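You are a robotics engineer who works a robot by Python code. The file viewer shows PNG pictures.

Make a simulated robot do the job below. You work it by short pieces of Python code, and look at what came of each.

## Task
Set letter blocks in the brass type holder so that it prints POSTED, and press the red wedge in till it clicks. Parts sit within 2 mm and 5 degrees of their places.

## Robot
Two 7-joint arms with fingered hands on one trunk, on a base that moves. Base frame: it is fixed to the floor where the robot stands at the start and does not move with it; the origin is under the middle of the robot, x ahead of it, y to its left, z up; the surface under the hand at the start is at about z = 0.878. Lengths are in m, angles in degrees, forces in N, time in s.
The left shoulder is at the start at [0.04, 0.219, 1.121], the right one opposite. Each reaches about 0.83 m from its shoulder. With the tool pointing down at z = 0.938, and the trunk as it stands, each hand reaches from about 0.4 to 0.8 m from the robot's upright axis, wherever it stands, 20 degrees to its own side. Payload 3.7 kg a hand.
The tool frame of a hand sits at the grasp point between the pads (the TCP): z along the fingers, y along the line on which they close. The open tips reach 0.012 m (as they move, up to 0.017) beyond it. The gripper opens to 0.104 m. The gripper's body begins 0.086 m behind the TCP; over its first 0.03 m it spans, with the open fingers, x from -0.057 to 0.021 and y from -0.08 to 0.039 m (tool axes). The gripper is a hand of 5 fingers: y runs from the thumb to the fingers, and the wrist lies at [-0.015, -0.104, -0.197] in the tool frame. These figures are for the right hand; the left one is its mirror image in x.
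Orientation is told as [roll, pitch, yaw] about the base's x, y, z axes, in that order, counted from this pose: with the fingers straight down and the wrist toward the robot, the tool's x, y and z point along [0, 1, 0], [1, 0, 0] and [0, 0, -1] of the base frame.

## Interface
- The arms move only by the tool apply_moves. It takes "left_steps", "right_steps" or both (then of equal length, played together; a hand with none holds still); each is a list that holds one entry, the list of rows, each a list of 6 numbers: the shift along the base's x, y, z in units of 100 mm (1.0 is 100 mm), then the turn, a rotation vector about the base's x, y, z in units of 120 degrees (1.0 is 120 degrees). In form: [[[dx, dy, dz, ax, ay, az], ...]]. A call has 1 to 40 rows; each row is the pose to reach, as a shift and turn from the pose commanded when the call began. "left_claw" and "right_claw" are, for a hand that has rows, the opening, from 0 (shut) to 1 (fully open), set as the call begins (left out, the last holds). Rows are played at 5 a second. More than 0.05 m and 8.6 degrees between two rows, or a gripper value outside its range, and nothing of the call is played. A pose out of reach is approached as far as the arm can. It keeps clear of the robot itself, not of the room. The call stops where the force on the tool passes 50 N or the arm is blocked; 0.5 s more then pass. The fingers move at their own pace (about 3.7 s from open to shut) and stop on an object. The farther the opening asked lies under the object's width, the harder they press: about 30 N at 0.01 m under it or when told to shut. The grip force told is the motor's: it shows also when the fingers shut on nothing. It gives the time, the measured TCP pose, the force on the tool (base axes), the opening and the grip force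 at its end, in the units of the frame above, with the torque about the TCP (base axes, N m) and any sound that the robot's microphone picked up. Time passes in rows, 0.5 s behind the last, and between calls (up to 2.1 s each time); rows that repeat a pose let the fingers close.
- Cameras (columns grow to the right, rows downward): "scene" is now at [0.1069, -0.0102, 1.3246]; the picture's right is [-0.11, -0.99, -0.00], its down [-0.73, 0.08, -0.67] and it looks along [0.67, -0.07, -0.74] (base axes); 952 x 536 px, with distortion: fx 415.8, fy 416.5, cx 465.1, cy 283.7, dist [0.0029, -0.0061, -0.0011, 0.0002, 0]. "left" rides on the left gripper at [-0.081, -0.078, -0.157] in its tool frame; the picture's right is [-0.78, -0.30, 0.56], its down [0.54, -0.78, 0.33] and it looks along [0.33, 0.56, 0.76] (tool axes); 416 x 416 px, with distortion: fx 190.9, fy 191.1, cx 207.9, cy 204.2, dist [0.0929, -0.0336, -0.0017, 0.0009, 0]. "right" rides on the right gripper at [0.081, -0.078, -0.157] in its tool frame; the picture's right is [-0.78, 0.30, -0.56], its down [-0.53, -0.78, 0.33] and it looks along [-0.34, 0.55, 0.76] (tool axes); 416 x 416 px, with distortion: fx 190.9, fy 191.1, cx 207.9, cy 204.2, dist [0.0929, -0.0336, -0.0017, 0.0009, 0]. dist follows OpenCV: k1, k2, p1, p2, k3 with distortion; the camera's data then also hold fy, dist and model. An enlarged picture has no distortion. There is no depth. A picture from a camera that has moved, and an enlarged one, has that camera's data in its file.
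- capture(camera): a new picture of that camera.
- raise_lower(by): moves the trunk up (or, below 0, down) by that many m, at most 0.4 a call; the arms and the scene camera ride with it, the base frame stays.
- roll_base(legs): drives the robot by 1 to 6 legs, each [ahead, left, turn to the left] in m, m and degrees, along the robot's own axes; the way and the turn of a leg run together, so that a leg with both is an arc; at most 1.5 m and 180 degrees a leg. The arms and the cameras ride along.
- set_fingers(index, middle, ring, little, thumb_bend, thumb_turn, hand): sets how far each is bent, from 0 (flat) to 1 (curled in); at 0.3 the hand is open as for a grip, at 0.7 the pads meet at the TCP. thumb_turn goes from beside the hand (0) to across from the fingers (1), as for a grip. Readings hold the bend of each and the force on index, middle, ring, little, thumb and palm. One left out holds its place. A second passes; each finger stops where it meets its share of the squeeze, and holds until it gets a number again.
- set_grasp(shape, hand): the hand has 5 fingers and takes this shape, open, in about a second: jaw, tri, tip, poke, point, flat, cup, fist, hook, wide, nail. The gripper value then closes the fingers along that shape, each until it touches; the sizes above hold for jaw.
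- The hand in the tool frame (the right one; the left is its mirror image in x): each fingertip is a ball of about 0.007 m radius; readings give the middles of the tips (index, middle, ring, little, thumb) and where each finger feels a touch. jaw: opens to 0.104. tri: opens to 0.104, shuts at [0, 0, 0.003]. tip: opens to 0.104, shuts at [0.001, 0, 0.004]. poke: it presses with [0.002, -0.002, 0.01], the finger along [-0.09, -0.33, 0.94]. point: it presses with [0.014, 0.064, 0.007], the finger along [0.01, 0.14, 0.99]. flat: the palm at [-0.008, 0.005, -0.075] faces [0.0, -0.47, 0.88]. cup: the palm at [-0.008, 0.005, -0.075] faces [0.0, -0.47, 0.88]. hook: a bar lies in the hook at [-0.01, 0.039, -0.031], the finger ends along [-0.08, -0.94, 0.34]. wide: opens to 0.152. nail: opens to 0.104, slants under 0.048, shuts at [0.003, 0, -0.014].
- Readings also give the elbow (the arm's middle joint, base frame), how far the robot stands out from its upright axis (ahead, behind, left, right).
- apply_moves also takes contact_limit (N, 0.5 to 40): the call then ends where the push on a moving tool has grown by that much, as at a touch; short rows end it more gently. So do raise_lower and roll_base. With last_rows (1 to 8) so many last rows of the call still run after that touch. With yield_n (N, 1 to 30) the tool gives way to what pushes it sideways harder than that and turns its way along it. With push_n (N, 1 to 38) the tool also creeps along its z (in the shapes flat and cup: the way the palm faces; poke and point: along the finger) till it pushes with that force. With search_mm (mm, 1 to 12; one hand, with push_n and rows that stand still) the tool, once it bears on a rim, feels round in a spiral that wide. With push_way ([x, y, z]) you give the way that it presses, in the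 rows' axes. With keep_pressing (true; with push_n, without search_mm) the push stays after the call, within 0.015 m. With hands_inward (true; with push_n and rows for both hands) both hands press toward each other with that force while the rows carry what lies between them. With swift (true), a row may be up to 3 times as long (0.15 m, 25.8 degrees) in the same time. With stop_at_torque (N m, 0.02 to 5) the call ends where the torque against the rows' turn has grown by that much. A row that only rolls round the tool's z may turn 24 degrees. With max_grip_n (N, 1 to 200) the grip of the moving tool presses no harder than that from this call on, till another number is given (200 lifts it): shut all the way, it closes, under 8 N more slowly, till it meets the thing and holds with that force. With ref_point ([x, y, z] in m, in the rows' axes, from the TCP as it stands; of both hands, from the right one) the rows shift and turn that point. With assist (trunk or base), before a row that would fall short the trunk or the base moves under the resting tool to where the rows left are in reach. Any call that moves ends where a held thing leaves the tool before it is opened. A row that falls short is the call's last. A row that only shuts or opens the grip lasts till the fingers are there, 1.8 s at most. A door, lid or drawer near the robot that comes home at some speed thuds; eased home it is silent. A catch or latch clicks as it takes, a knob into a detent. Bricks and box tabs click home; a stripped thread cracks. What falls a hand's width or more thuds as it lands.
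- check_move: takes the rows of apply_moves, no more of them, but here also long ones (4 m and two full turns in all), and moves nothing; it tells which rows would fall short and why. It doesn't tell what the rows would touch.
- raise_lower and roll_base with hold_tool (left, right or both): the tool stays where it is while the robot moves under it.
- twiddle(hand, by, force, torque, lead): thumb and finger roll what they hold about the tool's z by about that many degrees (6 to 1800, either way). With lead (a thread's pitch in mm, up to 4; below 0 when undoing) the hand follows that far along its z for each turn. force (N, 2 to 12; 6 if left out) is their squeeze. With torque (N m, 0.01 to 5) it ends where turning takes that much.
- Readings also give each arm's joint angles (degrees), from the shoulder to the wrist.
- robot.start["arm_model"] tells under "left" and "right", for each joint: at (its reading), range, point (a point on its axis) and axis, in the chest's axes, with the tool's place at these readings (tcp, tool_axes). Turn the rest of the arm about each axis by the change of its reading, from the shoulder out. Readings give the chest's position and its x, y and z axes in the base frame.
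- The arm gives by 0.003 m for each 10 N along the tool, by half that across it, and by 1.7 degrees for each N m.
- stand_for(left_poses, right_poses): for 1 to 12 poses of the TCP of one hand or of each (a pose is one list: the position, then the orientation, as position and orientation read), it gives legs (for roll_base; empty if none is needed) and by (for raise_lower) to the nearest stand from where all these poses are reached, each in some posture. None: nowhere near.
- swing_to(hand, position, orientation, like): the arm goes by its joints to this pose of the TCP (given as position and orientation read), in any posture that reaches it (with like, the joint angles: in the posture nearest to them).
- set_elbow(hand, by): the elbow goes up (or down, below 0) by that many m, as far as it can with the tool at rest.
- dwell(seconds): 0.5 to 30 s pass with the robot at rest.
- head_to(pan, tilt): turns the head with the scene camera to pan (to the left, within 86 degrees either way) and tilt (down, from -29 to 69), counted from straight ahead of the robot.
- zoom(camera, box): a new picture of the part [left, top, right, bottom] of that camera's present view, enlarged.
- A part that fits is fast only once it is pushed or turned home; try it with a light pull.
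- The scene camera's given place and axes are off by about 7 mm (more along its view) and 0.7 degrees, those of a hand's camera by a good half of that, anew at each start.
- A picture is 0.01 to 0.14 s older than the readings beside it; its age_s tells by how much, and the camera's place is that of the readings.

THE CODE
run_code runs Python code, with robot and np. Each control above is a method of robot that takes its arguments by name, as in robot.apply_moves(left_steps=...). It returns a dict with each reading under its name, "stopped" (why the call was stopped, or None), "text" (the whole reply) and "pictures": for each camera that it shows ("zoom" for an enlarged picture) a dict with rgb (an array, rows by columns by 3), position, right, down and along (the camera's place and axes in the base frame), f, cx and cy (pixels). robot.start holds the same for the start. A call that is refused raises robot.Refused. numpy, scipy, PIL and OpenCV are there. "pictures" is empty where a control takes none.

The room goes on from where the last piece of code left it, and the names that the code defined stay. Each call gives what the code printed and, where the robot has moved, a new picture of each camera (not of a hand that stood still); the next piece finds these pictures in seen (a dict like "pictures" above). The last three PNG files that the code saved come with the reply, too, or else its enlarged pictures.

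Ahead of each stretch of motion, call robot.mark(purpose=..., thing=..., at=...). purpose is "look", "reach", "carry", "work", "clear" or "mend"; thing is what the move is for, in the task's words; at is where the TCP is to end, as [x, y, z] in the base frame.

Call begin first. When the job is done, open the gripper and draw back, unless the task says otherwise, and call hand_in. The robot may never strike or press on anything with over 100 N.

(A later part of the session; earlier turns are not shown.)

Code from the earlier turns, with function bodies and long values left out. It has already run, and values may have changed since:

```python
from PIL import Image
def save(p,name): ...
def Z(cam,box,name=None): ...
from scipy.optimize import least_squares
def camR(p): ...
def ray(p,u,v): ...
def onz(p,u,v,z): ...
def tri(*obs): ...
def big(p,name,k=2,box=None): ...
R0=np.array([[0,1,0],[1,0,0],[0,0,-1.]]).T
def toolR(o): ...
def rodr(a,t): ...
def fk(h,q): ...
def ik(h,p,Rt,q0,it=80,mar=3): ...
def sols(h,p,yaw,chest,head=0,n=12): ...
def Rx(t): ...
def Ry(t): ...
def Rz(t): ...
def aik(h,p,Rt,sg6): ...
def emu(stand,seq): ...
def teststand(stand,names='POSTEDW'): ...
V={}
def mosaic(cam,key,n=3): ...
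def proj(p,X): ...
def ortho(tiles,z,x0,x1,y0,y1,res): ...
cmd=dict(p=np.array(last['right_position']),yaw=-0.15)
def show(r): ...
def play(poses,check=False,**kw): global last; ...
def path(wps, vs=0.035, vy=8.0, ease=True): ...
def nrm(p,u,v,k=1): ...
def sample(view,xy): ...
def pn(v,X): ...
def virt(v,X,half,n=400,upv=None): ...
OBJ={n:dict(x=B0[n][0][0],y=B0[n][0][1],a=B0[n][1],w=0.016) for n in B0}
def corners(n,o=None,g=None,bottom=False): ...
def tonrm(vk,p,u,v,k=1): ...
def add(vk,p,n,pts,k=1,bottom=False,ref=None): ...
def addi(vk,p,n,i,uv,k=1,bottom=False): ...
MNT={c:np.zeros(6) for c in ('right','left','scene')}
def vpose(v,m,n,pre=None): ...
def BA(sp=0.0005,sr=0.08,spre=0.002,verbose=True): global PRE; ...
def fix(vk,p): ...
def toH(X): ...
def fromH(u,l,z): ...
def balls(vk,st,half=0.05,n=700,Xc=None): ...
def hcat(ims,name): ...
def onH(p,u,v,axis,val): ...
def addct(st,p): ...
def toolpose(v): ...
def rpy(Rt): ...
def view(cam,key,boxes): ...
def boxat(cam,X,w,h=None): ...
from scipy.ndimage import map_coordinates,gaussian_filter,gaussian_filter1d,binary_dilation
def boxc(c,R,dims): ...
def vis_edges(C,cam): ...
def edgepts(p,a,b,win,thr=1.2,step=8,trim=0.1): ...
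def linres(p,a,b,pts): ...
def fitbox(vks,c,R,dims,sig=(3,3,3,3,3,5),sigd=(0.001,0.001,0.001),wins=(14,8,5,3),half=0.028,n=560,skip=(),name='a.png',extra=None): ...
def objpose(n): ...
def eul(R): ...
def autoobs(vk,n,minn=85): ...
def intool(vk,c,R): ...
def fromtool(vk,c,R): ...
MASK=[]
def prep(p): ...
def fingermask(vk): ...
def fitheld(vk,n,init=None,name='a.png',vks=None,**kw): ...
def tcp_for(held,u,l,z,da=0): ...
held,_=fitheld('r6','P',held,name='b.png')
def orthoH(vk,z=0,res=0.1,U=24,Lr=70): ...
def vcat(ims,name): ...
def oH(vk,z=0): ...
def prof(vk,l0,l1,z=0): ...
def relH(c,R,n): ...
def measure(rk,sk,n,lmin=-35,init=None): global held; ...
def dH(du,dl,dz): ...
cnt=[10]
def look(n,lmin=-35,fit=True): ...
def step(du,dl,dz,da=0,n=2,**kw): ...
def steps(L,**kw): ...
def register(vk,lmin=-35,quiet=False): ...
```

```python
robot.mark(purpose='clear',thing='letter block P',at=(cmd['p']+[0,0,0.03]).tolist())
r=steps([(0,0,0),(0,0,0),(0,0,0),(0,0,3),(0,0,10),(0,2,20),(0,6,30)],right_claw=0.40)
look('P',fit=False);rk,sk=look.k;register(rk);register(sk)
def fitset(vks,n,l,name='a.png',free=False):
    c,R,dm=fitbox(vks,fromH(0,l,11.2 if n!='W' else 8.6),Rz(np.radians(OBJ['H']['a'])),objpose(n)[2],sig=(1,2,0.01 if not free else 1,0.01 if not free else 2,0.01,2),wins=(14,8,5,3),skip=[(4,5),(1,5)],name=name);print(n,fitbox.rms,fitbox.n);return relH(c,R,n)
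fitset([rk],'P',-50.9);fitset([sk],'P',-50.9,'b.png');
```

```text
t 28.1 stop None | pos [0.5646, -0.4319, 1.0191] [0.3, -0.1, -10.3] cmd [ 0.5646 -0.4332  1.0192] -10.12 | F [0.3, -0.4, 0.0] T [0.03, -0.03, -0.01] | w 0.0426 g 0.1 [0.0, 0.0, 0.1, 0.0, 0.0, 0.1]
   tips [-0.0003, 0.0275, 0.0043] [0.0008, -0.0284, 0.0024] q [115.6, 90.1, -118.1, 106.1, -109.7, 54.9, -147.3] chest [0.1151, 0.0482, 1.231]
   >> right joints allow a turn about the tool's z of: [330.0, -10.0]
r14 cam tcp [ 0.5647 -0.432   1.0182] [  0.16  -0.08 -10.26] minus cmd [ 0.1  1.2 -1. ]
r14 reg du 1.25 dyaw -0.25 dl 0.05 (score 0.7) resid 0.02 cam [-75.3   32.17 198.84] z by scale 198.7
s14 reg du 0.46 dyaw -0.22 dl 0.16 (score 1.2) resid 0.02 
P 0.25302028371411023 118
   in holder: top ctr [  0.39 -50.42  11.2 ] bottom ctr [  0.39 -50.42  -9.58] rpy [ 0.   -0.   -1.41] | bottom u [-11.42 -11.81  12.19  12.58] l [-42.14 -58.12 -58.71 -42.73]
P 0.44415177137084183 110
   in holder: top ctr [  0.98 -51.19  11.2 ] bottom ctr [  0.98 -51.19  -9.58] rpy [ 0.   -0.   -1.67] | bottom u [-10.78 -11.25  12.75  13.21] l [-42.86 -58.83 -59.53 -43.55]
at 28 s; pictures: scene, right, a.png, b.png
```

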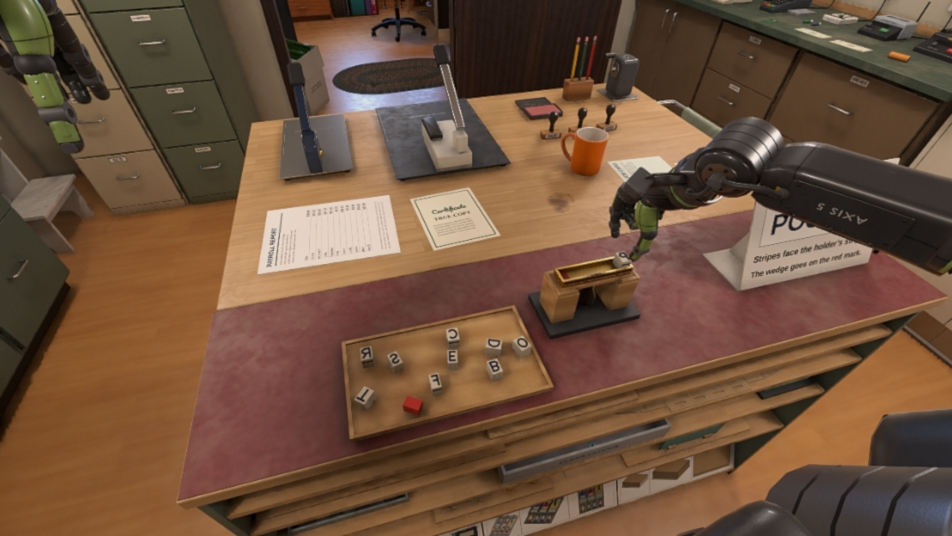

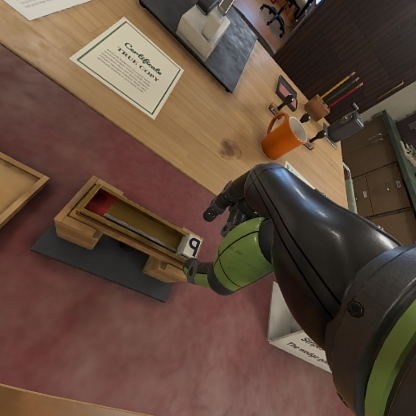

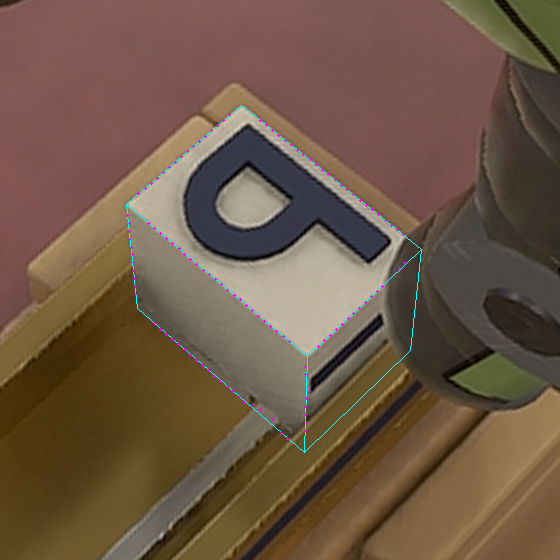

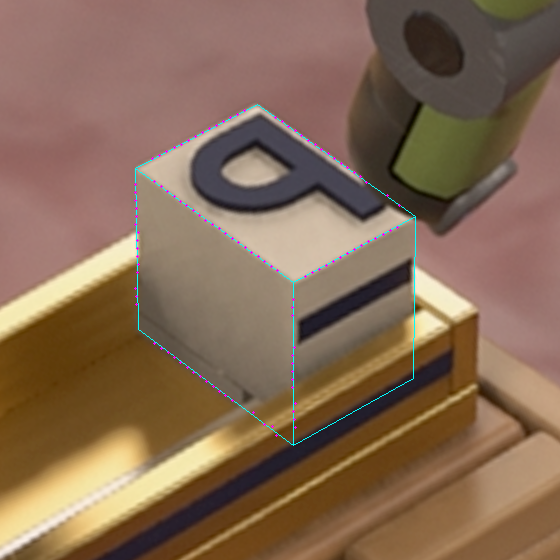

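```python
for rk,sk in (('r6','s7'),('r11','s11')):
    MASK[:]=fingermask(rk)
    for vks in ([rk],[sk],[rk,sk]):
        c,R=fromtool(rk,np.array([0,-0.0013,0]),R0.T)
        c,R,dm=fitbox(vks,c,R,[0.024,0.016,0.0215],sig=(3,3,0.5,2,0.3,5),sigd=(0.001,0.001,2),wins=(20,12,7,4,3),name='a.png');print(vks,toH(c),eul(R),dm*1e3,fitbox.rms)
MASK[:]=[]
c,R,dm=fitbox(['r14','s14'],fromH(0,-50.2,12),Rz(np.radians(-11)),[0.024,0.016,0.0215],sig=(1,1,1,1,0.3,2),sigd=(0.001,0.001,2),skip=[(4,5),(1,5)],name='b.png');print(toH(c),eul(R),dm*1e3,fitbox.rms)
p=virt(V['r14'],fromH(0,-45,-2),0.02,800);Image.fromarray((255*(p['rgb']/255.)**0.6).astype(np.uint8)).save('c.png')
```

```text
['r6'] [ -2.4343 -47.2567  27.607 ] [ 0.6689  0.0785 -9.5282] [24.     16.     20.6482] 0.19278500749876049
['s7'] [ -2.9924 -47.4747  27.6815] [ 2.2931  0.1722 -9.4229] [24.     16.     20.0653] 0.37888682786569006
['r6', 's7'] [ -3.1402 -47.1204  27.9364] [ 1.327   0.1154 -9.3911] [24.     16.     20.1275] 0.35603370815159385
['r11'] [  0.8662 -48.8101  22.014 ] [  0.6703   0.1829 -10.0815] [24.     16.     20.6507] 0.3195543695961065
['s11'] [  0.3746 -48.9395  22.0996] [ 2.4841  0.3258 -9.913 ] [24.     16.     20.0728] 0.34839055114559814
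['r11', 's11'] [  0.509  -48.8363  22.0664] [ 1.488   0.2801 -9.953 ] [24.     16.     20.1823] 0.3425030451185551
[ -0.3693 -49.8537  12.7003] [  0.3243   0.0106 -11.2115] [24.     16.     20.6189] 0.5394703585525706
at 28 s; pictures: a.png, b.png, c.png
```

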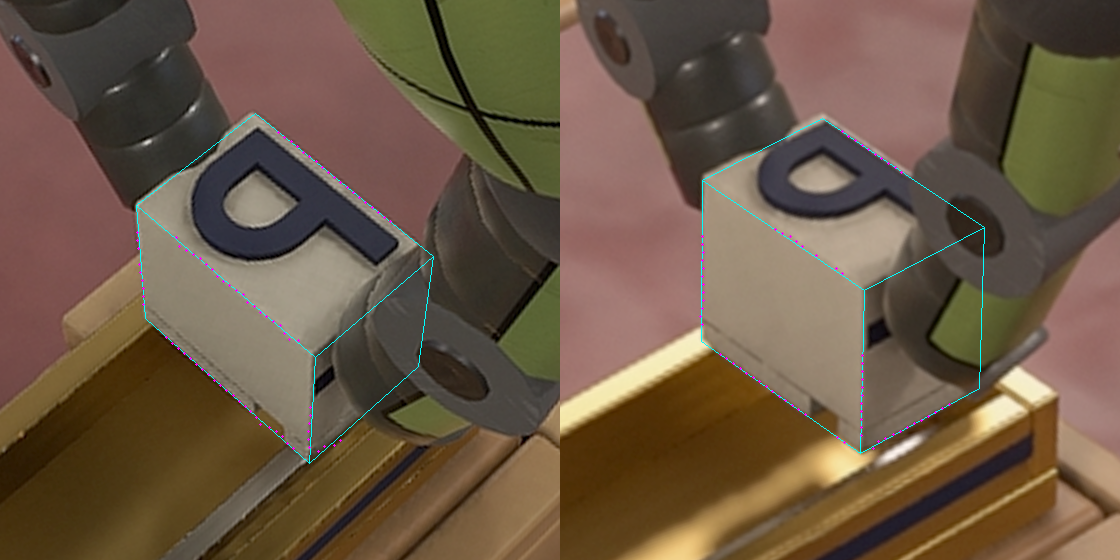

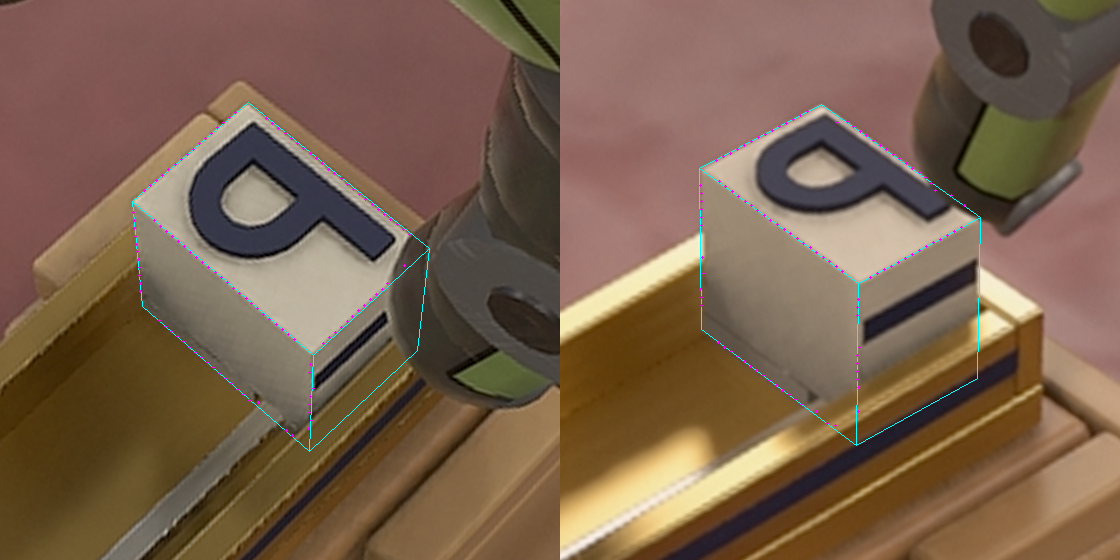

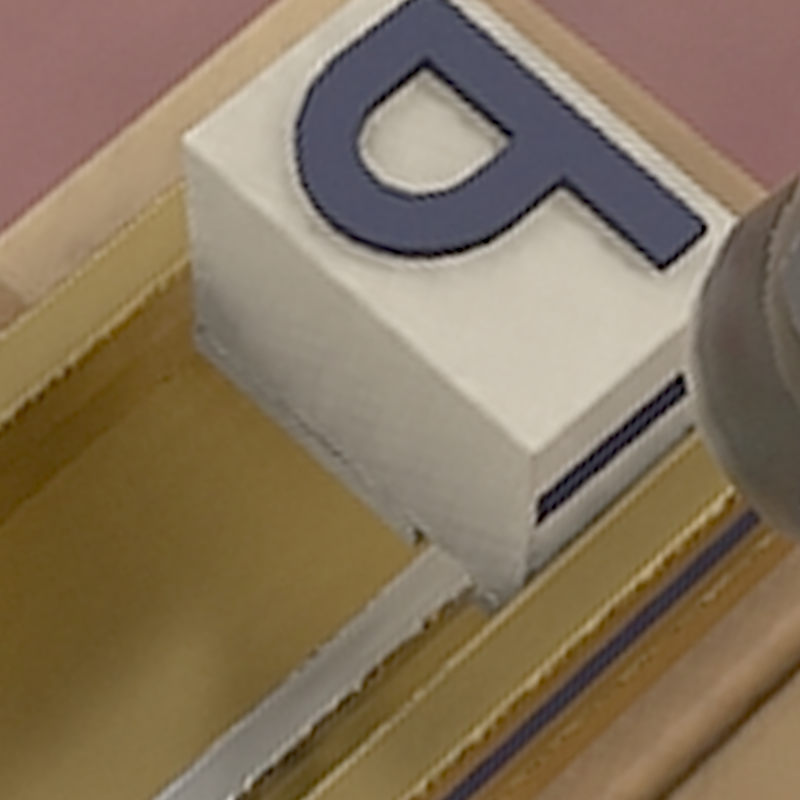

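```python
GRIP=np.array([0.0007,-0.001,0.0])
def pickpose(n,yaw):
    c,R,dm=objpose(n);return c-toolR([0,0,yaw])@GRIP
def reach(n,yaw,off=(0.0007,-0.001,-0.0008),go=True):
    g=pickpose(n,yaw)+off;p0,y0=cmd['p'].copy(),cmd['yaw']
    f=min(0.8,(-0.27-p0[1])/(g[1]-p0[1])+0.1);mid=p0+(g-p0)*f;mid[2]=1.02
    ps=path([(mid,y0+(yaw-y0)*f*0.85),(g+[0,0,0.05],yaw),(g+[0,0,0.02],yaw)],vs=0.025,vy=8)
    t=play(ps,check=True);print(len(ps),t)
    if not go or 'every' not in t:return ps
    robot.mark(purpose='reach',thing='letter block '+n if n!='W' else 'red wedge',at=pickpose(n,yaw).tolist())
    play(ps);return aim(n)
def aim(n):
    cnt[0]+=1;rk,sk=f'r{cnt[0]}',f's{cnt[0]}';look.k=(rk,sk)
    v=view('right',rk,[[140,195,240,295]]);view('scene',sk,[[340,300,560,425]])
    c,R,dm=fitbox([rk],*objpose(n),sig=(3,3,0.7,0.2,0.2,5),wins=(24,14,8,5,3))
    ct,Rr=intool(rk,c,R);dy=eul(R0@Rr)[2];dy=(dy+90)%180-90;t,Rt=toolpose(v)
    print(n,'world',c,eul(R).round(2),'in tool',(ct*1e3).round(2),'dyaw',round(dy,2),'rms',fitbox.rms,fitbox.n)
    d=Rt@(ct-GRIP);print('move',(d*1e3).round(2));return d,dy
d,dy=reach('O',-174.3)
```

```text
24 every row is in reach
t 33.4 stop None | pos [0.5294, -0.2355, 0.9304] [0.0, -0.2, -174.4] cmd [ 0.5298 -0.2366  0.9298] -174.3 | F [-0.2, -0.1, 1.5] T [0.0, -0.03, -0.02] | w 0.0426 g 0.1 [0.0, 0.1, 0.0, 0.1, 0.1, 0.0]
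   tips [-0.0003, 0.0275, 0.0043] [0.0008, -0.0284, 0.0024] q [96.4, 39.5, -120.2, 81.4, -61.5, 97.1, 29.5] chest [0.1156, 0.0477, 1.2302]
   >> right joints allow a turn about the tool's z of: [140.0, -200.0]
r15 cam tcp [ 0.528  -0.2367  0.9302] [   0.07   -0.11 -174.16] minus cmd [-1.8 -0.1  0.4]
O world [ 0.5307 -0.2362  0.9104] [   0.02    0.17 -174.3 ] in tool [-0.29 -2.71 19.77] dyaw -0.14 rms 0.3446377097037165 154
move [  1.57   1.14 -19.77]
at 33 s; pictures: scene, right, a.png
```

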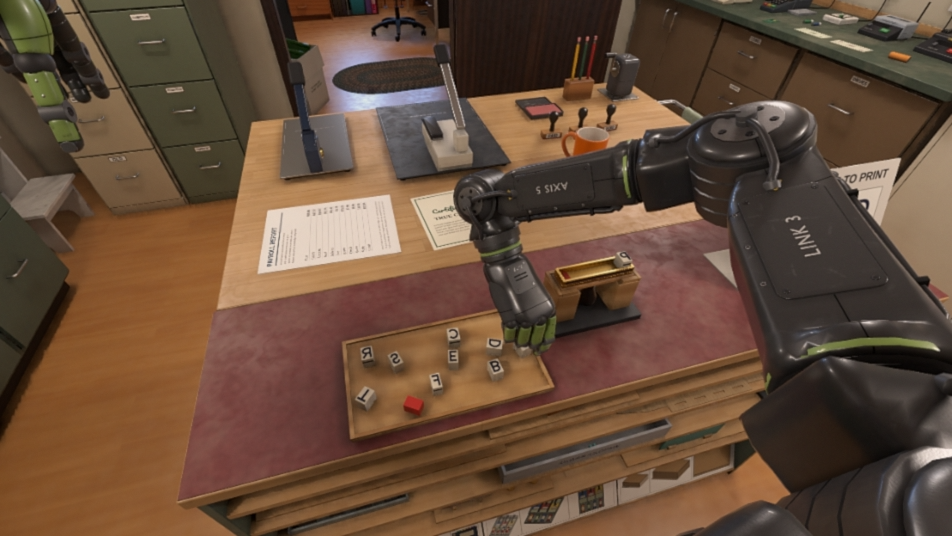

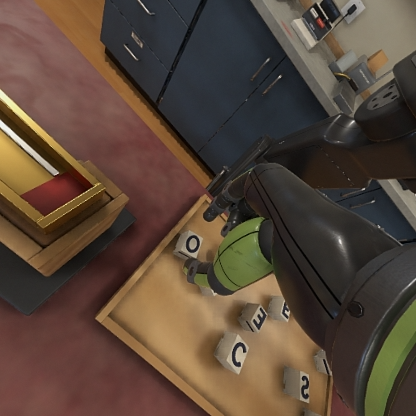

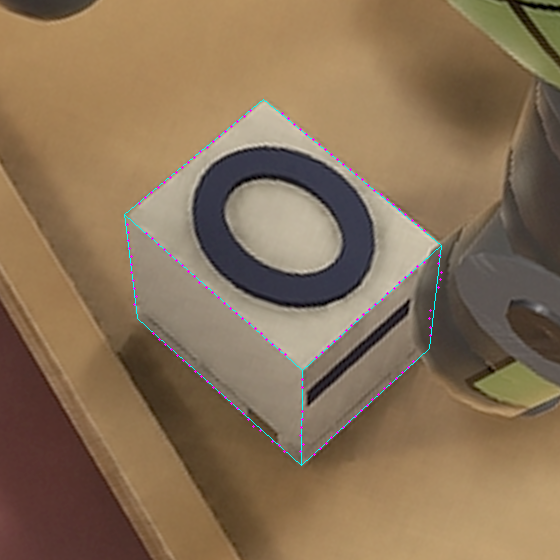

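```python
def grab(n,d,dy):
    global held
    r=play(path([(cmd['p']+d,cmd['yaw']+dy)],vs=0.012),contact_limit=5)
    assert r['stopped'] is None
    r=play([(cmd['p'],cmd['yaw'])],right_claw=0,max_grip_n=10)
    cnt[0]+=1;rk=f'r{cnt[0]}';view('right',rk,[[150,195,250,295]])
    held,_=fitheld(rk,n)
grab('O',d+[0,0,-0.0005],dy)
```

```text
t 34.8 stop None | pos [0.5315, -0.2347, 0.9085] [0.1, -0.2, -174.2] cmd [ 0.5314 -0.2355  0.9095] -174.44 | F [-0.6, 0.0, 0.6] T [-0.01, 0.0, -0.01] | w 0.0426 g 0.0 [0.1, 0.0, 0.0, 0.0, 0.0, 0.0]
   tips [-0.0003, 0.0275, 0.0043] [0.0008, -0.0284, 0.0024] q [93.7, 38.2, -120.4, 79.1, -62.5, 95.5, 28.4] chest [0.1155, 0.0476, 1.2302]
   >> right joints allow a turn about the tool's z of: [130.0, -200.0]
t 36.5 stop None | pos [0.5315, -0.2347, 0.9086] [0.1, -0.2, -174.2] cmd [ 0.5314 -0.2355  0.9095] -174.44 | F [0.4, -0.3, -0.2] T [0.01, -0.03, -0.01] | w 0.0177 g 10.3 [9.3, 0.1, 0.1, 0.0, 9.2, 0.1]
   tips [-0.0002, 0.0146, 0.0039] [0.0004, -0.0194, 0.0026] q [93.7, 38.2, -120.4, 79.1, -62.5, 95.5, 28.4] chest [0.1156, 0.0476, 1.2302]
   >> right_mean force: [0.09, -0.05, -0.01]
   >> right_touch: [[-0.0002, 0.011, 0.0044], -, -, -, [-0.0001, -0.013, 0.0029]]
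   >> right joints allow a turn about the tool's z of: [130.0, -200.0]
r16 cam tcp [ 0.5318 -0.235   0.9096] [   0.11   -0.12 -174.17] minus cmd [0.4 0.4 0.1]
world [ 0.5325 -0.2347  0.9099] [   0.92    0.77 -173.83] | in tool [-0.33 -0.66 -0.25] [0.81 0.89 0.33] | rms 0.33 90 [0.19 0.13 0.32 0.16 0.4  0.19]
at 36 s; pictures: scene, right, a.png
```

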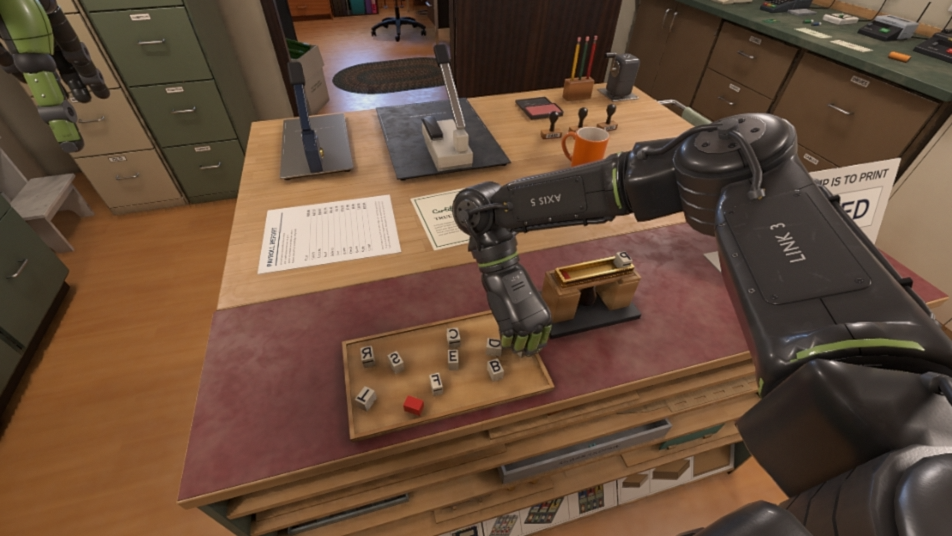

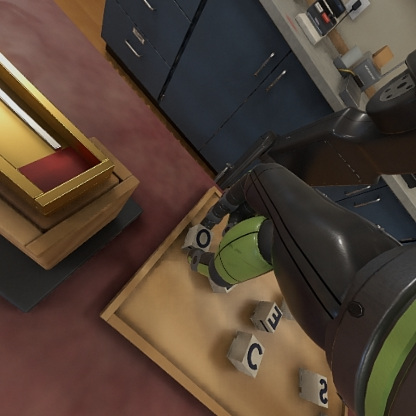

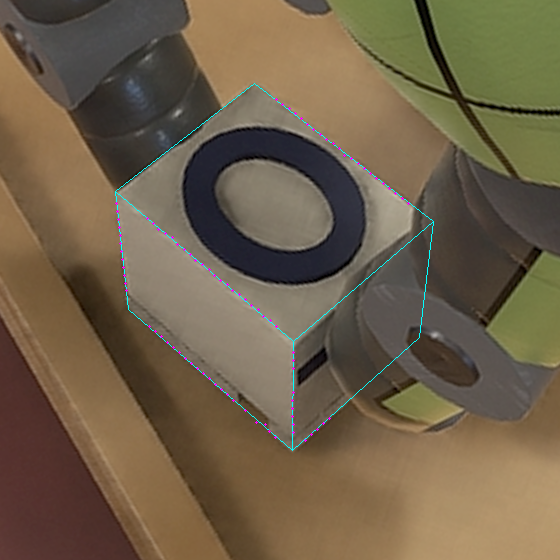

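```python
def carry(n,l,ztop=23.8,off=(0.0014,-0.0008,0),da=0.2,yawk=0):
    tg,yw=tcp_for(held,0.2,l,ztop,da);tg=tg+off;yw+=yawk
    p0=cmd['p'].copy();y0=cmd['yaw']
    f=np.clip((-0.255-p0[1])/(tg[1]-p0[1]),0.1,0.7);mid=p0+(tg-p0)*f;mid[2]=1.028
    ps=path([(p0+[0,0,0.04],y0),(mid,y0+(yw-y0)*max(0.3,f)),(np.array([tg[0],tg[1],1.03])+dH(0,4,0),yw),(tg,yw)],vs=0.022,vy=7.5)
    t=play(ps,check=True);print(tg,yw,len(ps),t);assert 'every' in t
    robot.mark(purpose='carry',thing='letter block '+n if n!='W' else 'red wedge',at=(tg+dH(0,-3 if n!='W' else 0,-12)).tolist())
    return play(ps)
def measure(rk,sk,n,lmin=-35,init=None):
    global held
    register(rk,lmin);register(sk,lmin)
    v=V[rk];Rn,tn=vpose(v,MNT['right'],np.zeros(6));c,R=fromtool(rk,*(init or held))
    Q=v['R']@Rn.T;c=v['t']+Q@(c-tn);R=Q@R
    print(' as gripped');relH(c,R,n)
    MASK[:]=fingermask(rk);sk_=[(4,5),(1,5)]
    c1,R1_,dm=fitbox([rk],c,R,objpose(n)[2],sig=(2,2,0.4,3,0.7,3),wins=(16,10,6,4,3),skip=sk_,name=None);im=fitbox.ims
    print(' hand cam',round(fitbox.rms,2),fitbox.n);out=relH(c1,R1_,n)
    measure.h=intool(rk,tn+Q.T@(c1-v['t']),Q.T@R1_);print('   in tool',(measure.h[0]*1e3).round(2),eul(R0@measure.h[1]).round(2))
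    c2,R2_,dm=fitbox([sk],c1,R1_,objpose(n)[2],sig=(2,2,0.01,0.3,0.3,0.5),wins=(10,6,4,3),skip=sk_,name=None)
    print(' scene cam',round(fitbox.rms,2),fitbox.n);relH(c2,R2_,n);MASK[:]=[]
    hcat(im+fitbox.ims,'a.png');return out
r=carry('O',-30.2)
C,e=look('O',lmin=-15)
```

```text
[ 0.5666 -0.4178  1.002 ] -9.832744483796898 27 every row is in reach
t 42.3 stop None | pos [0.5663, -0.4156, 0.9998] [-0.1, 0.2, -10.1] cmd [ 0.5666 -0.4178  1.002 ] -9.83 | F [-0.8, 0.9, -0.6] T [-0.01, 0.02, 0.03] | w 0.0175 g 9.6 [9.2, 0.0, 0.0, 0.1, 9.1, 0.1]
   tips [-0.0002, 0.0146, 0.0039] [0.0004, -0.0194, 0.0026] q [117.4, 88.7, -123.7, 107.9, -113.0, 52.5, -142.5] chest [0.1156, 0.0468, 1.2296]
   >> right_touch: [[0.0, 0.0107, 0.004], -, -, -, [-0.0003, -0.013, 0.0032]]
   >> right joints allow a turn about the tool's z of: [330.0, -10.0]
r17 cam tcp [ 0.5646 -0.4156  1.0012] [  0.08   0.31 -10.08] minus cmd [-2.   2.2 -0.8]
r17 reg du -0.14 dyaw -0.06 dl 1.04 (score 1.1) resid 0.02 cam [-76.04  47.11 181.47] z by scale 180.8
s17 reg du 0.48 dyaw -0.18 dl 0.20 (score 1.3) resid 0.02 
 as gripped
   in holder: top ctr [ -0.52 -29.98  22.98] bottom ctr [ -0.95 -29.66   2.21] rpy [ 0.89  1.2  -0.1 ] | bottom u [-12.93 -12.97  11.03  11.07] l [-20.18 -39.09 -39.13 -20.22]
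 hand cam 0.43 74
   in holder: top ctr [ -0.96 -29.49  23.41] bottom ctr [ -1.32 -29.58   2.64] rpy [-0.25  0.98 -0.08] | bottom u [-13.3  -13.33  10.67  10.7 ] l [-20.11 -39.02 -39.06 -20.15]
   in tool [ 0.15 -1.11 -0.69] [-0.33  0.68  0.35]
 scene cam 0.41 66
   in holder: top ctr [ -1.07 -29.23  23.41] bottom ctr [ -1.39 -29.33   2.64] rpy [-0.26  0.9  -0.03] | bottom u [-13.39 -13.4   10.6   10.61] l [-19.86 -38.78 -38.79 -19.88]
at 42 s; pictures: scene, right, a.png
```

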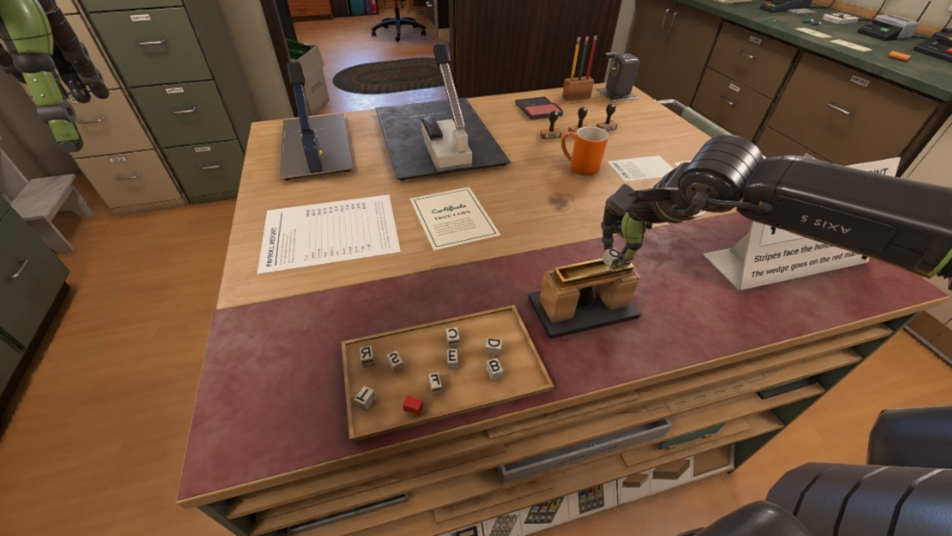

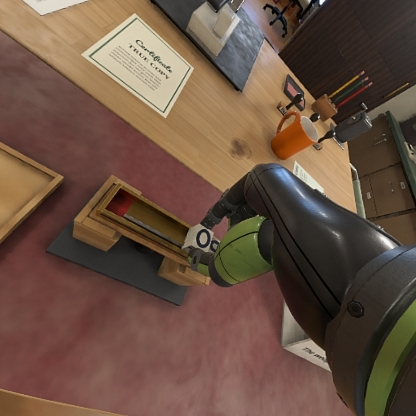

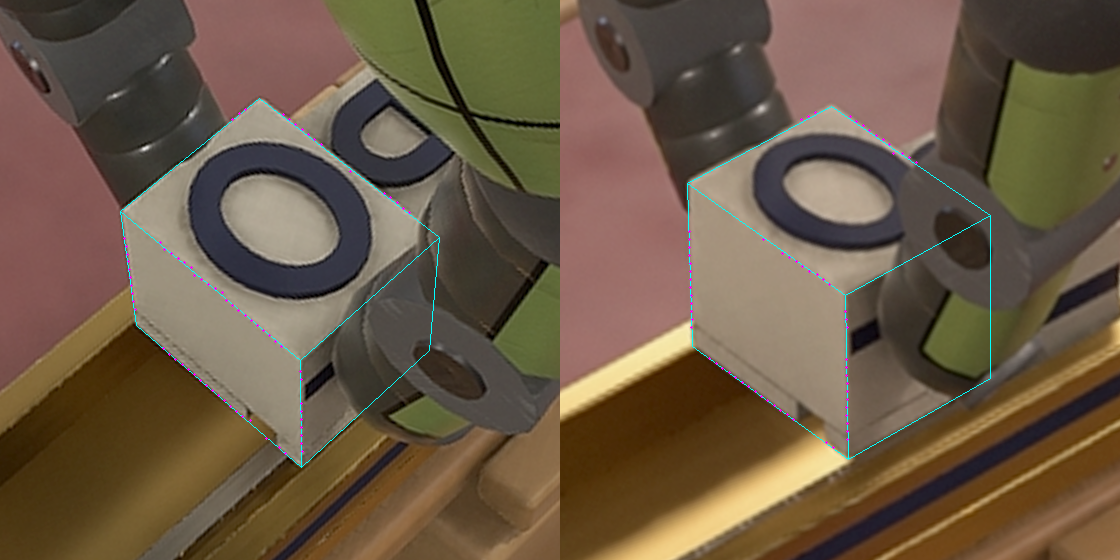

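```python
r=steps([(0.6,-0.5,-0.6),(1.1,-1.0,-1.2)])
C,e=look('O',lmin=-15)
```

```text
t 42.8 stop None | pos [0.567, -0.4171, 1.001] [-0.1, 0.1, -10.1] cmd [ 0.5675 -0.4189  1.0008] -9.83 | F [-1.1, -0.3, 0.0] T [0.01, 0.02, 0.01] | w 0.0175 g 10.1 [9.3, 0.0, 0.0, 0.0, 9.2, 0.1]
   tips [-0.0002, 0.0146, 0.0039] [0.0004, -0.0194, 0.0026] q [117.5, 88.7, -123.7, 107.8, -112.9, 52.5, -142.6] chest [0.1155, 0.0467, 1.2296]
   >> right_touch: [[-0.0003, 0.0114, 0.0038], -, -, -, [-0.0001, -0.0126, 0.0035]]
   >> right joints allow a turn about the tool's z of: [330.0, -10.0]
r18 cam tcp [ 0.5656 -0.416   1.0008] [  0.12   0.24 -10.01] minus cmd [-1.9  2.9 -0. ]
r18 reg du 0.34 dyaw -0.15 dl 1.31 (score 1.0) resid 0.01 cam [-75.65  46.49 181.13] z by scale 181.2
s18 reg du 0.45 dyaw -0.17 dl 0.21 (score 1.3) resid 0.02 
 as gripped
   in holder: top ctr [  0.01 -30.52  22.66] bottom ctr [ -0.4  -30.18   1.89] rpy [ 0.93  1.13 -0.12] | bottom u [-12.37 -12.42  11.58  11.63] l [-20.7  -39.6  -39.66 -20.75]
 hand cam 0.42 77
   in holder: top ctr [ -0.32 -30.12  22.81] bottom ctr [ -0.63 -30.2    2.04] rpy [-0.22  0.87 -0.04] | bottom u [-12.63 -12.64  11.36  11.37] l [-20.74 -39.65 -39.67 -20.76]
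   in tool [ 0.06 -1.   -0.41] [-0.35  0.63  0.41]
 scene cam 0.36 68
   in holder: top ctr [  0.1  -30.59  22.81] bottom ctr [ -0.2  -30.69   2.04] rpy [-0.29  0.8   0.01] | bottom u [-12.2  -12.19  11.81  11.8 ] l [-21.24 -40.15 -40.15 -21.24]
at 43 s; pictures: scene, a.png
```

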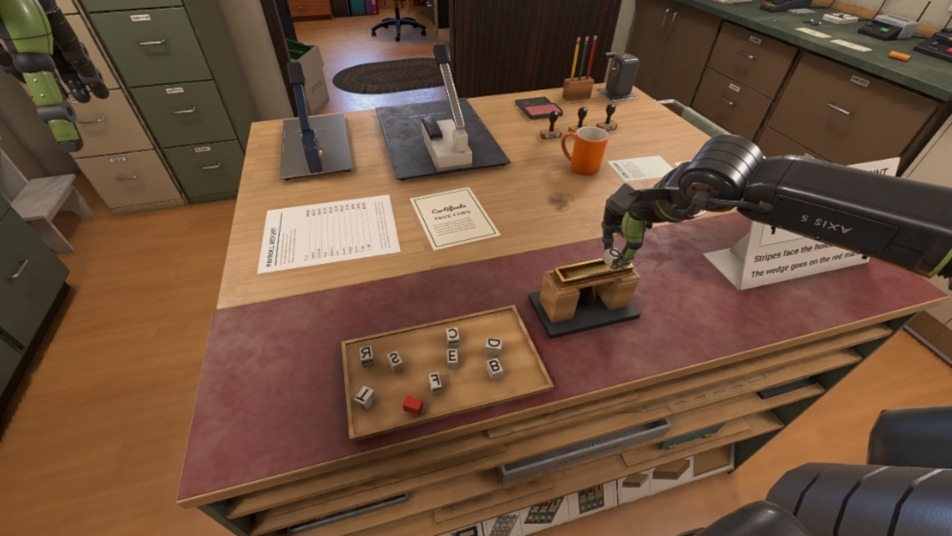

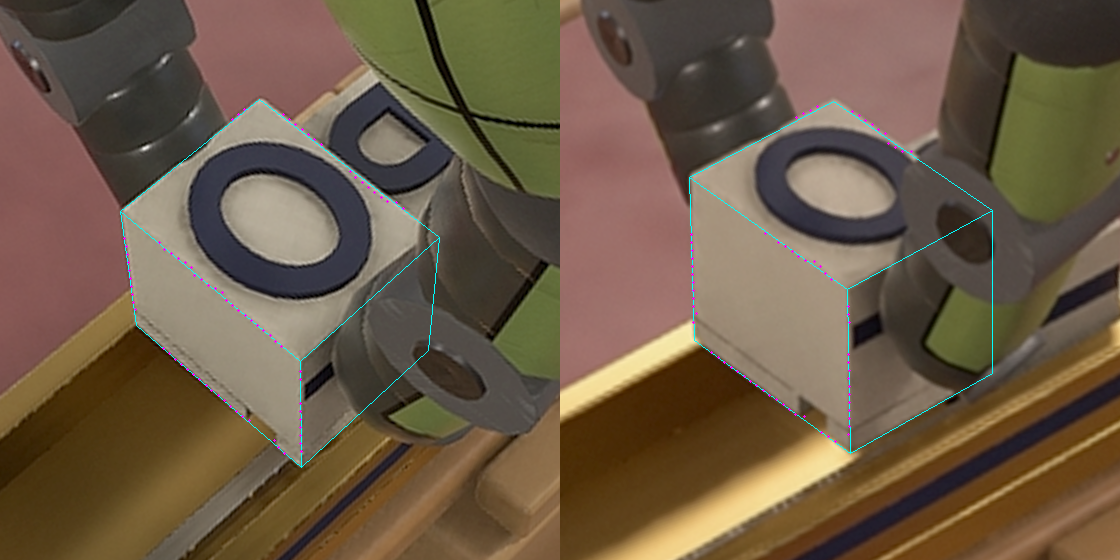

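```python
r=steps([(0.4,0,-0.7),(0.5,0,-1.6),(0.6,0,-2.8),(0.6,0,-5)],contact_limit=3)
C,e=look('O',lmin=-15)
```

```text
t 43.9 stop None | pos [0.5665, -0.4176, 0.9963] [0.0, 0.1, -10.2] cmd [ 0.5681 -0.419   0.9958] -9.83 | F [-0.5, -0.3, 0.5] T [0.0, -0.02, 0.01] | w 0.0175 g 10.0 [9.2, 0.0, 0.1, 0.1, 9.2, 0.0]
   tips [-0.0002, 0.0146, 0.0039] [0.0004, -0.0194, 0.0026] q [116.8, 88.4, -123.9, 107.4, -113.2, 51.6, -142.3] chest [0.1154, 0.0467, 1.2296]
   >> right_touch: [[-0.0001, 0.0107, 0.0038], -, -, -, [-0.0001, -0.0131, 0.0033]]
   >> right joints allow a turn about the tool's z of: [330.0, -10.0]
r19 cam tcp [ 0.5672 -0.4189  0.9982] [  0.09   0.11 -10.13] minus cmd [-0.9  0.1  2.4]
r19 reg du 1.56 dyaw -0.05 dl -0.64 (score 0.9) resid 0.02 cam [-75.03  46.   176.48] z by scale 176.2
s19 reg du 0.51 dyaw -0.15 dl 0.16 (score 1.3) resid 0.02 
 as gripped
   in holder: top ctr [  0.96 -31.14  18.23] bottom ctr [  0.59 -30.81  -2.54] rpy [ 0.9   1.   -0.15] | bottom u [-11.38 -11.43  12.57  12.62] l [-21.33 -40.23 -40.3  -21.39]
 hand cam 0.39 78
   in holder: top ctr [  0.42 -30.62  18.79] bottom ctr [  0.17 -30.69  -1.99] rpy [-0.19  0.69 -0.23] | bottom u [-11.79 -11.86  12.14  12.21] l [-21.18 -40.09 -40.19 -21.28]
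   in tool [ 0.18 -1.2  -0.81] [-0.28  0.58  0.25]
 scene cam 0.33 70
   in holder: top ctr [  0.61 -30.88  18.79] bottom ctr [  0.36 -30.98  -1.99] rpy [-0.28  0.69 -0.16] | bottom u [-11.62 -11.67  12.33  12.38] l [-21.49 -40.41 -40.47 -21.56]
at 44 s; pictures: scene, right, a.png
```

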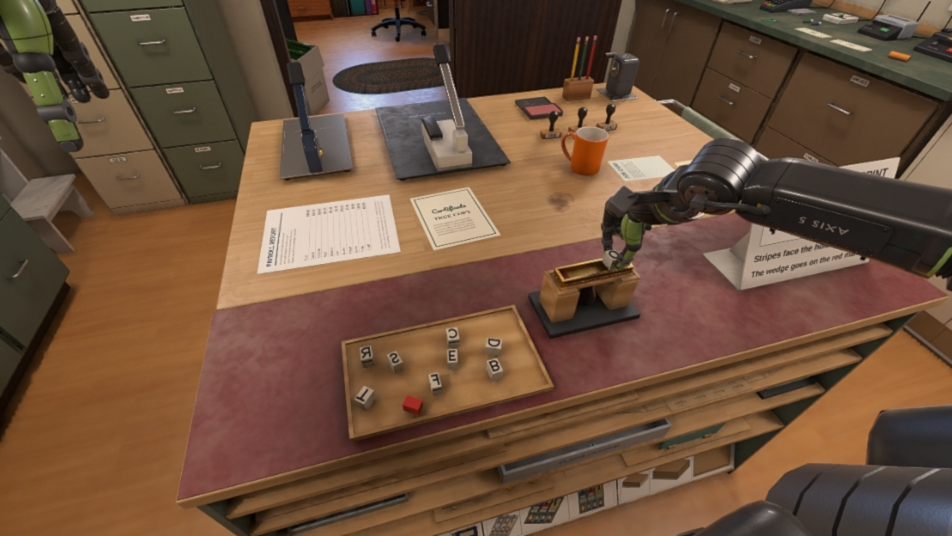

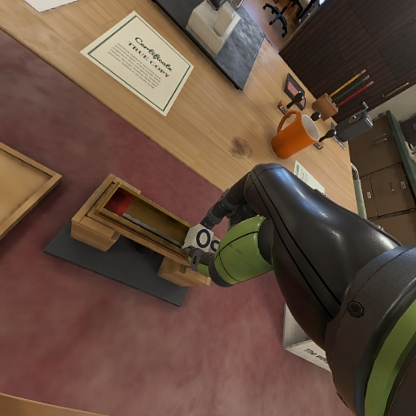

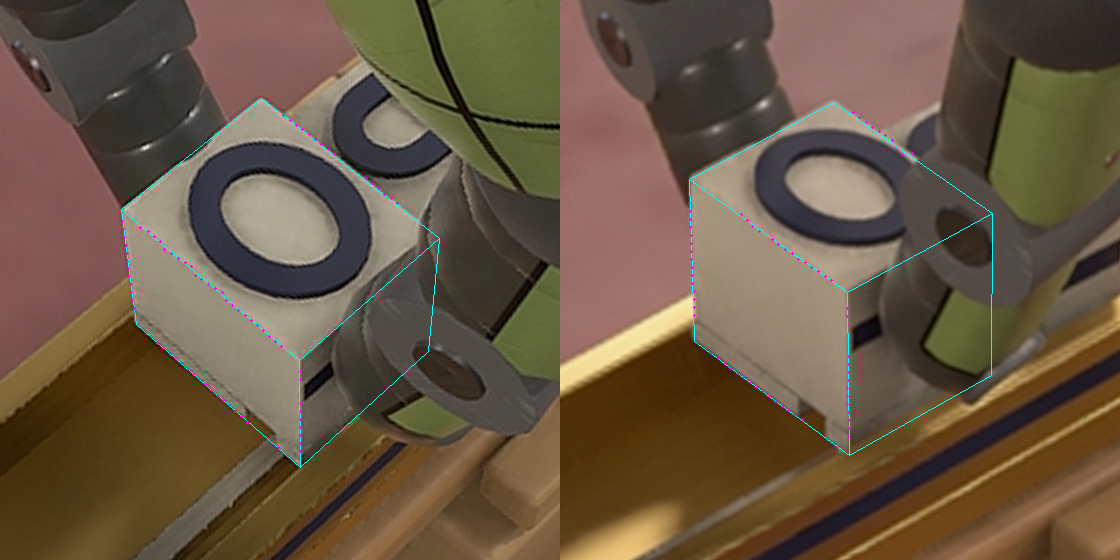

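```python
r=steps([(-0.1,-0.4,-2.5),(-0.2,-1.0,-5),(-0.2,-2.2,-6),(-0.2,-3.4,-6.3),(-0.2,-3.4,-7.1)],contact_limit=3)
C,e=look('O',lmin=-15)
```

```text
t 45.2 stop None | pos [0.5663, -0.421, 0.9894] [-0.1, 0.1, -10.1] cmd [ 0.5673 -0.4223  0.9887] -9.83 | F [0.3, 0.2, 0.1] T [0.01, 0.01, -0.01] | w 0.0175 g 10.7 [9.5, 0.1, 0.0, 0.0, 9.4, 0.0]
   tips [-0.0002, 0.0146, 0.0039] [0.0004, -0.0194, 0.0026] q [115.9, 88.5, -124.3, 107.0, -113.7, 50.3, -142.4] chest [0.1155, 0.0468, 1.2296]
   >> right_touch: [[-0.0004, 0.0112, 0.004], -, -, -, [0.0003, -0.0127, 0.0028]]
   >> right joints allow a turn about the tool's z of: [330.0, -10.0]
r20 cam tcp [ 0.5649 -0.4201  0.9887] [  0.12   0.17 -10.13] minus cmd [-2.4  2.2  0. ]
r20 reg du -0.55 dyaw -0.03 dl 0.61 (score 0.8) resid 0.01 cam [-74.9   43.07 169.07] z by scale 169.5
s20 reg du 0.47 dyaw -0.15 dl 0.16 (score 1.3) resid 0.02 
 as gripped
   in holder: top ctr [  0.96 -33.96  10.71] bottom ctr [  0.58 -33.62 -10.06] rpy [ 0.93  1.06 -0.13] | bottom u [-11.4  -11.45  12.55  12.6 ] l [-24.14 -43.05 -43.11 -24.2 ]
 hand cam 0.26 81
   in holder: top ctr [  0.49 -33.51  11.15] bottom ctr [  0.28 -33.5   -9.63] rpy [ 0.04  0.58 -0.06] | bottom u [-11.71 -11.73  12.27  12.29] l [-24.03 -42.94 -42.96 -24.05]
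   in tool [ 0.11 -1.13 -0.69] [-0.08  0.42  0.41]
 scene cam 0.38 60
   in holder: top ctr [  1.21 -34.36  11.15] bottom ctr [  1.05 -34.42  -9.63] rpy [-0.17  0.46  0.18] | bottom u [-10.99 -10.92  13.08  13.02] l [-25.01 -43.92 -43.84 -24.93]
at 45 s; pictures: scene, right, a.png
```

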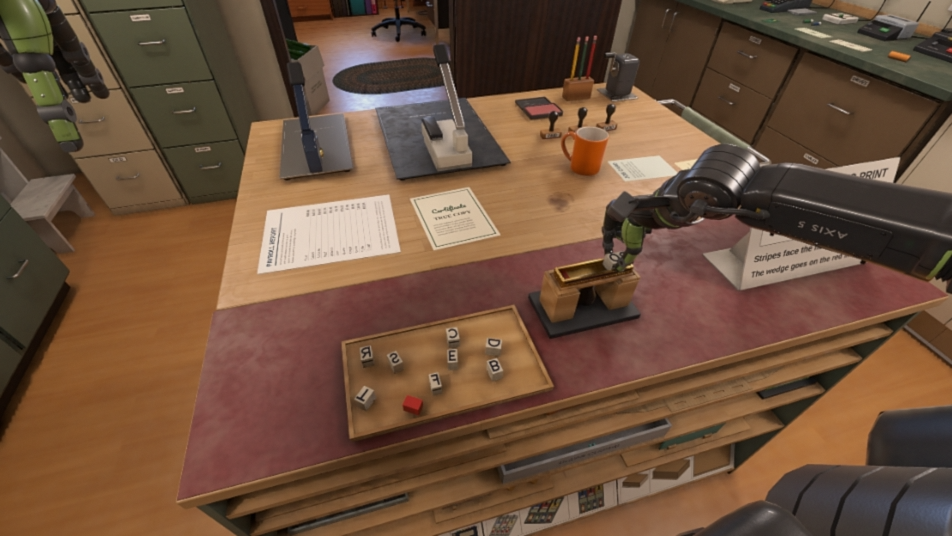

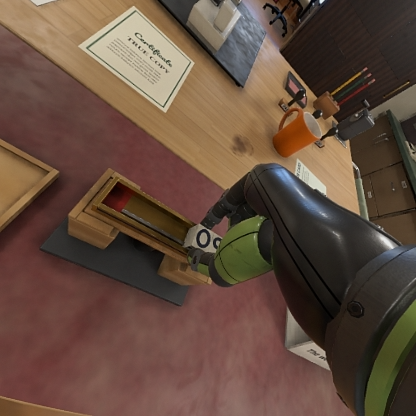

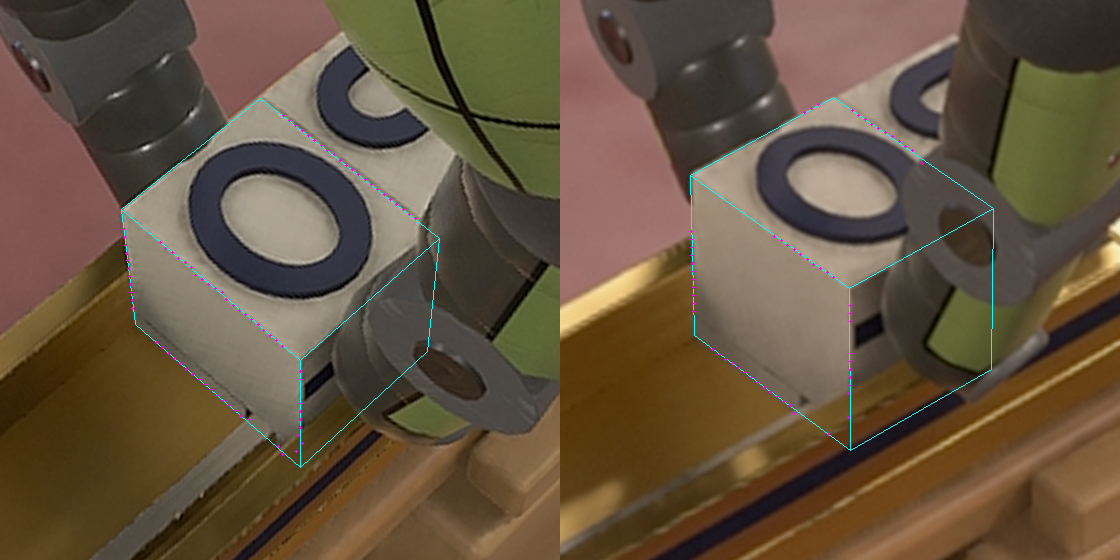

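```python
def release(n,l,lmin):
    robot.mark(purpose='clear',thing='letter block '+n,at=(cmd['p']+dH(0,6,30)).tolist())
    r=steps([(0,0,0),(0,0,0),(0,0,0),(0,0,3),(0,0,10),(0,2,20),(0,6,30)],right_claw=0.40)
    look(n,fit=False);rk,sk=look.k;register(rk,lmin);register(sk,lmin)
    fitset([rk],n,l,None);im=fitbox.ims;fitset([sk],n,l,None);hcat(im+fitbox.ims,'a.png')
    vcat([oH(rk,11.7),oH(sk,11.7)],'b.png')
release('O',-33.4,-15)
ps=reach('S',-173.8,go=False)
```

```text
t 47.8 stop None | pos [0.5675, -0.4152, 1.0193] [0.0, 0.1, -10.2] cmd [ 0.5683 -0.4164  1.0187] -9.83 | F [0.5, 0.7, -0.1] T [0.0, 0.03, 0.01] | w 0.0401 g 0.1 [0.1, 0.0, 0.0, 0.1, 0.1, 0.0]
   tips [-0.0001, 0.0283, 0.0041] [0.0, -0.0293, 0.0025] q [117.9, 88.5, -120.8, 107.9, -111.2, 55.5, -143.7] chest [0.1155, 0.0469, 1.2296]
   >> right joints allow a turn about the tool's z of: [330.0, -10.0]
r21 cam tcp [ 0.5676 -0.4149  1.02  ] [  0.11   0.08 -10.13] minus cmd [-0.7  1.6  1.3]
r21 reg du 0.32 dyaw -0.14 dl 0.74 (score 1.0) resid 0.02 cam [-74.1   48.72 199.17] z by scale 199.2
s21 reg du 0.45 dyaw -0.20 dl 0.28 (score 1.2) resid 0.02 
O 0.26719252021530276 122
   in holder: top ctr [  0.06 -33.69  11.2 ] bottom ctr [  0.06 -33.69  -9.58] rpy [ 0.    0.   -0.05] | bottom u [-11.94 -11.95  12.05  12.06] l [-24.22 -43.13 -43.15 -24.24]
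O 0.502765066007972 107
   in holder: top ctr [  0.64 -34.26  11.2 ] bottom ctr [  0.64 -34.26  -9.58] rpy [ 0.   -0.   -0.24] | bottom u [-11.32 -11.4   12.6   12.68] l [-24.76 -43.67 -43.77 -24.86]
24 every row is in reach
at 48 s; pictures: scene, right, a.png, b.png
```

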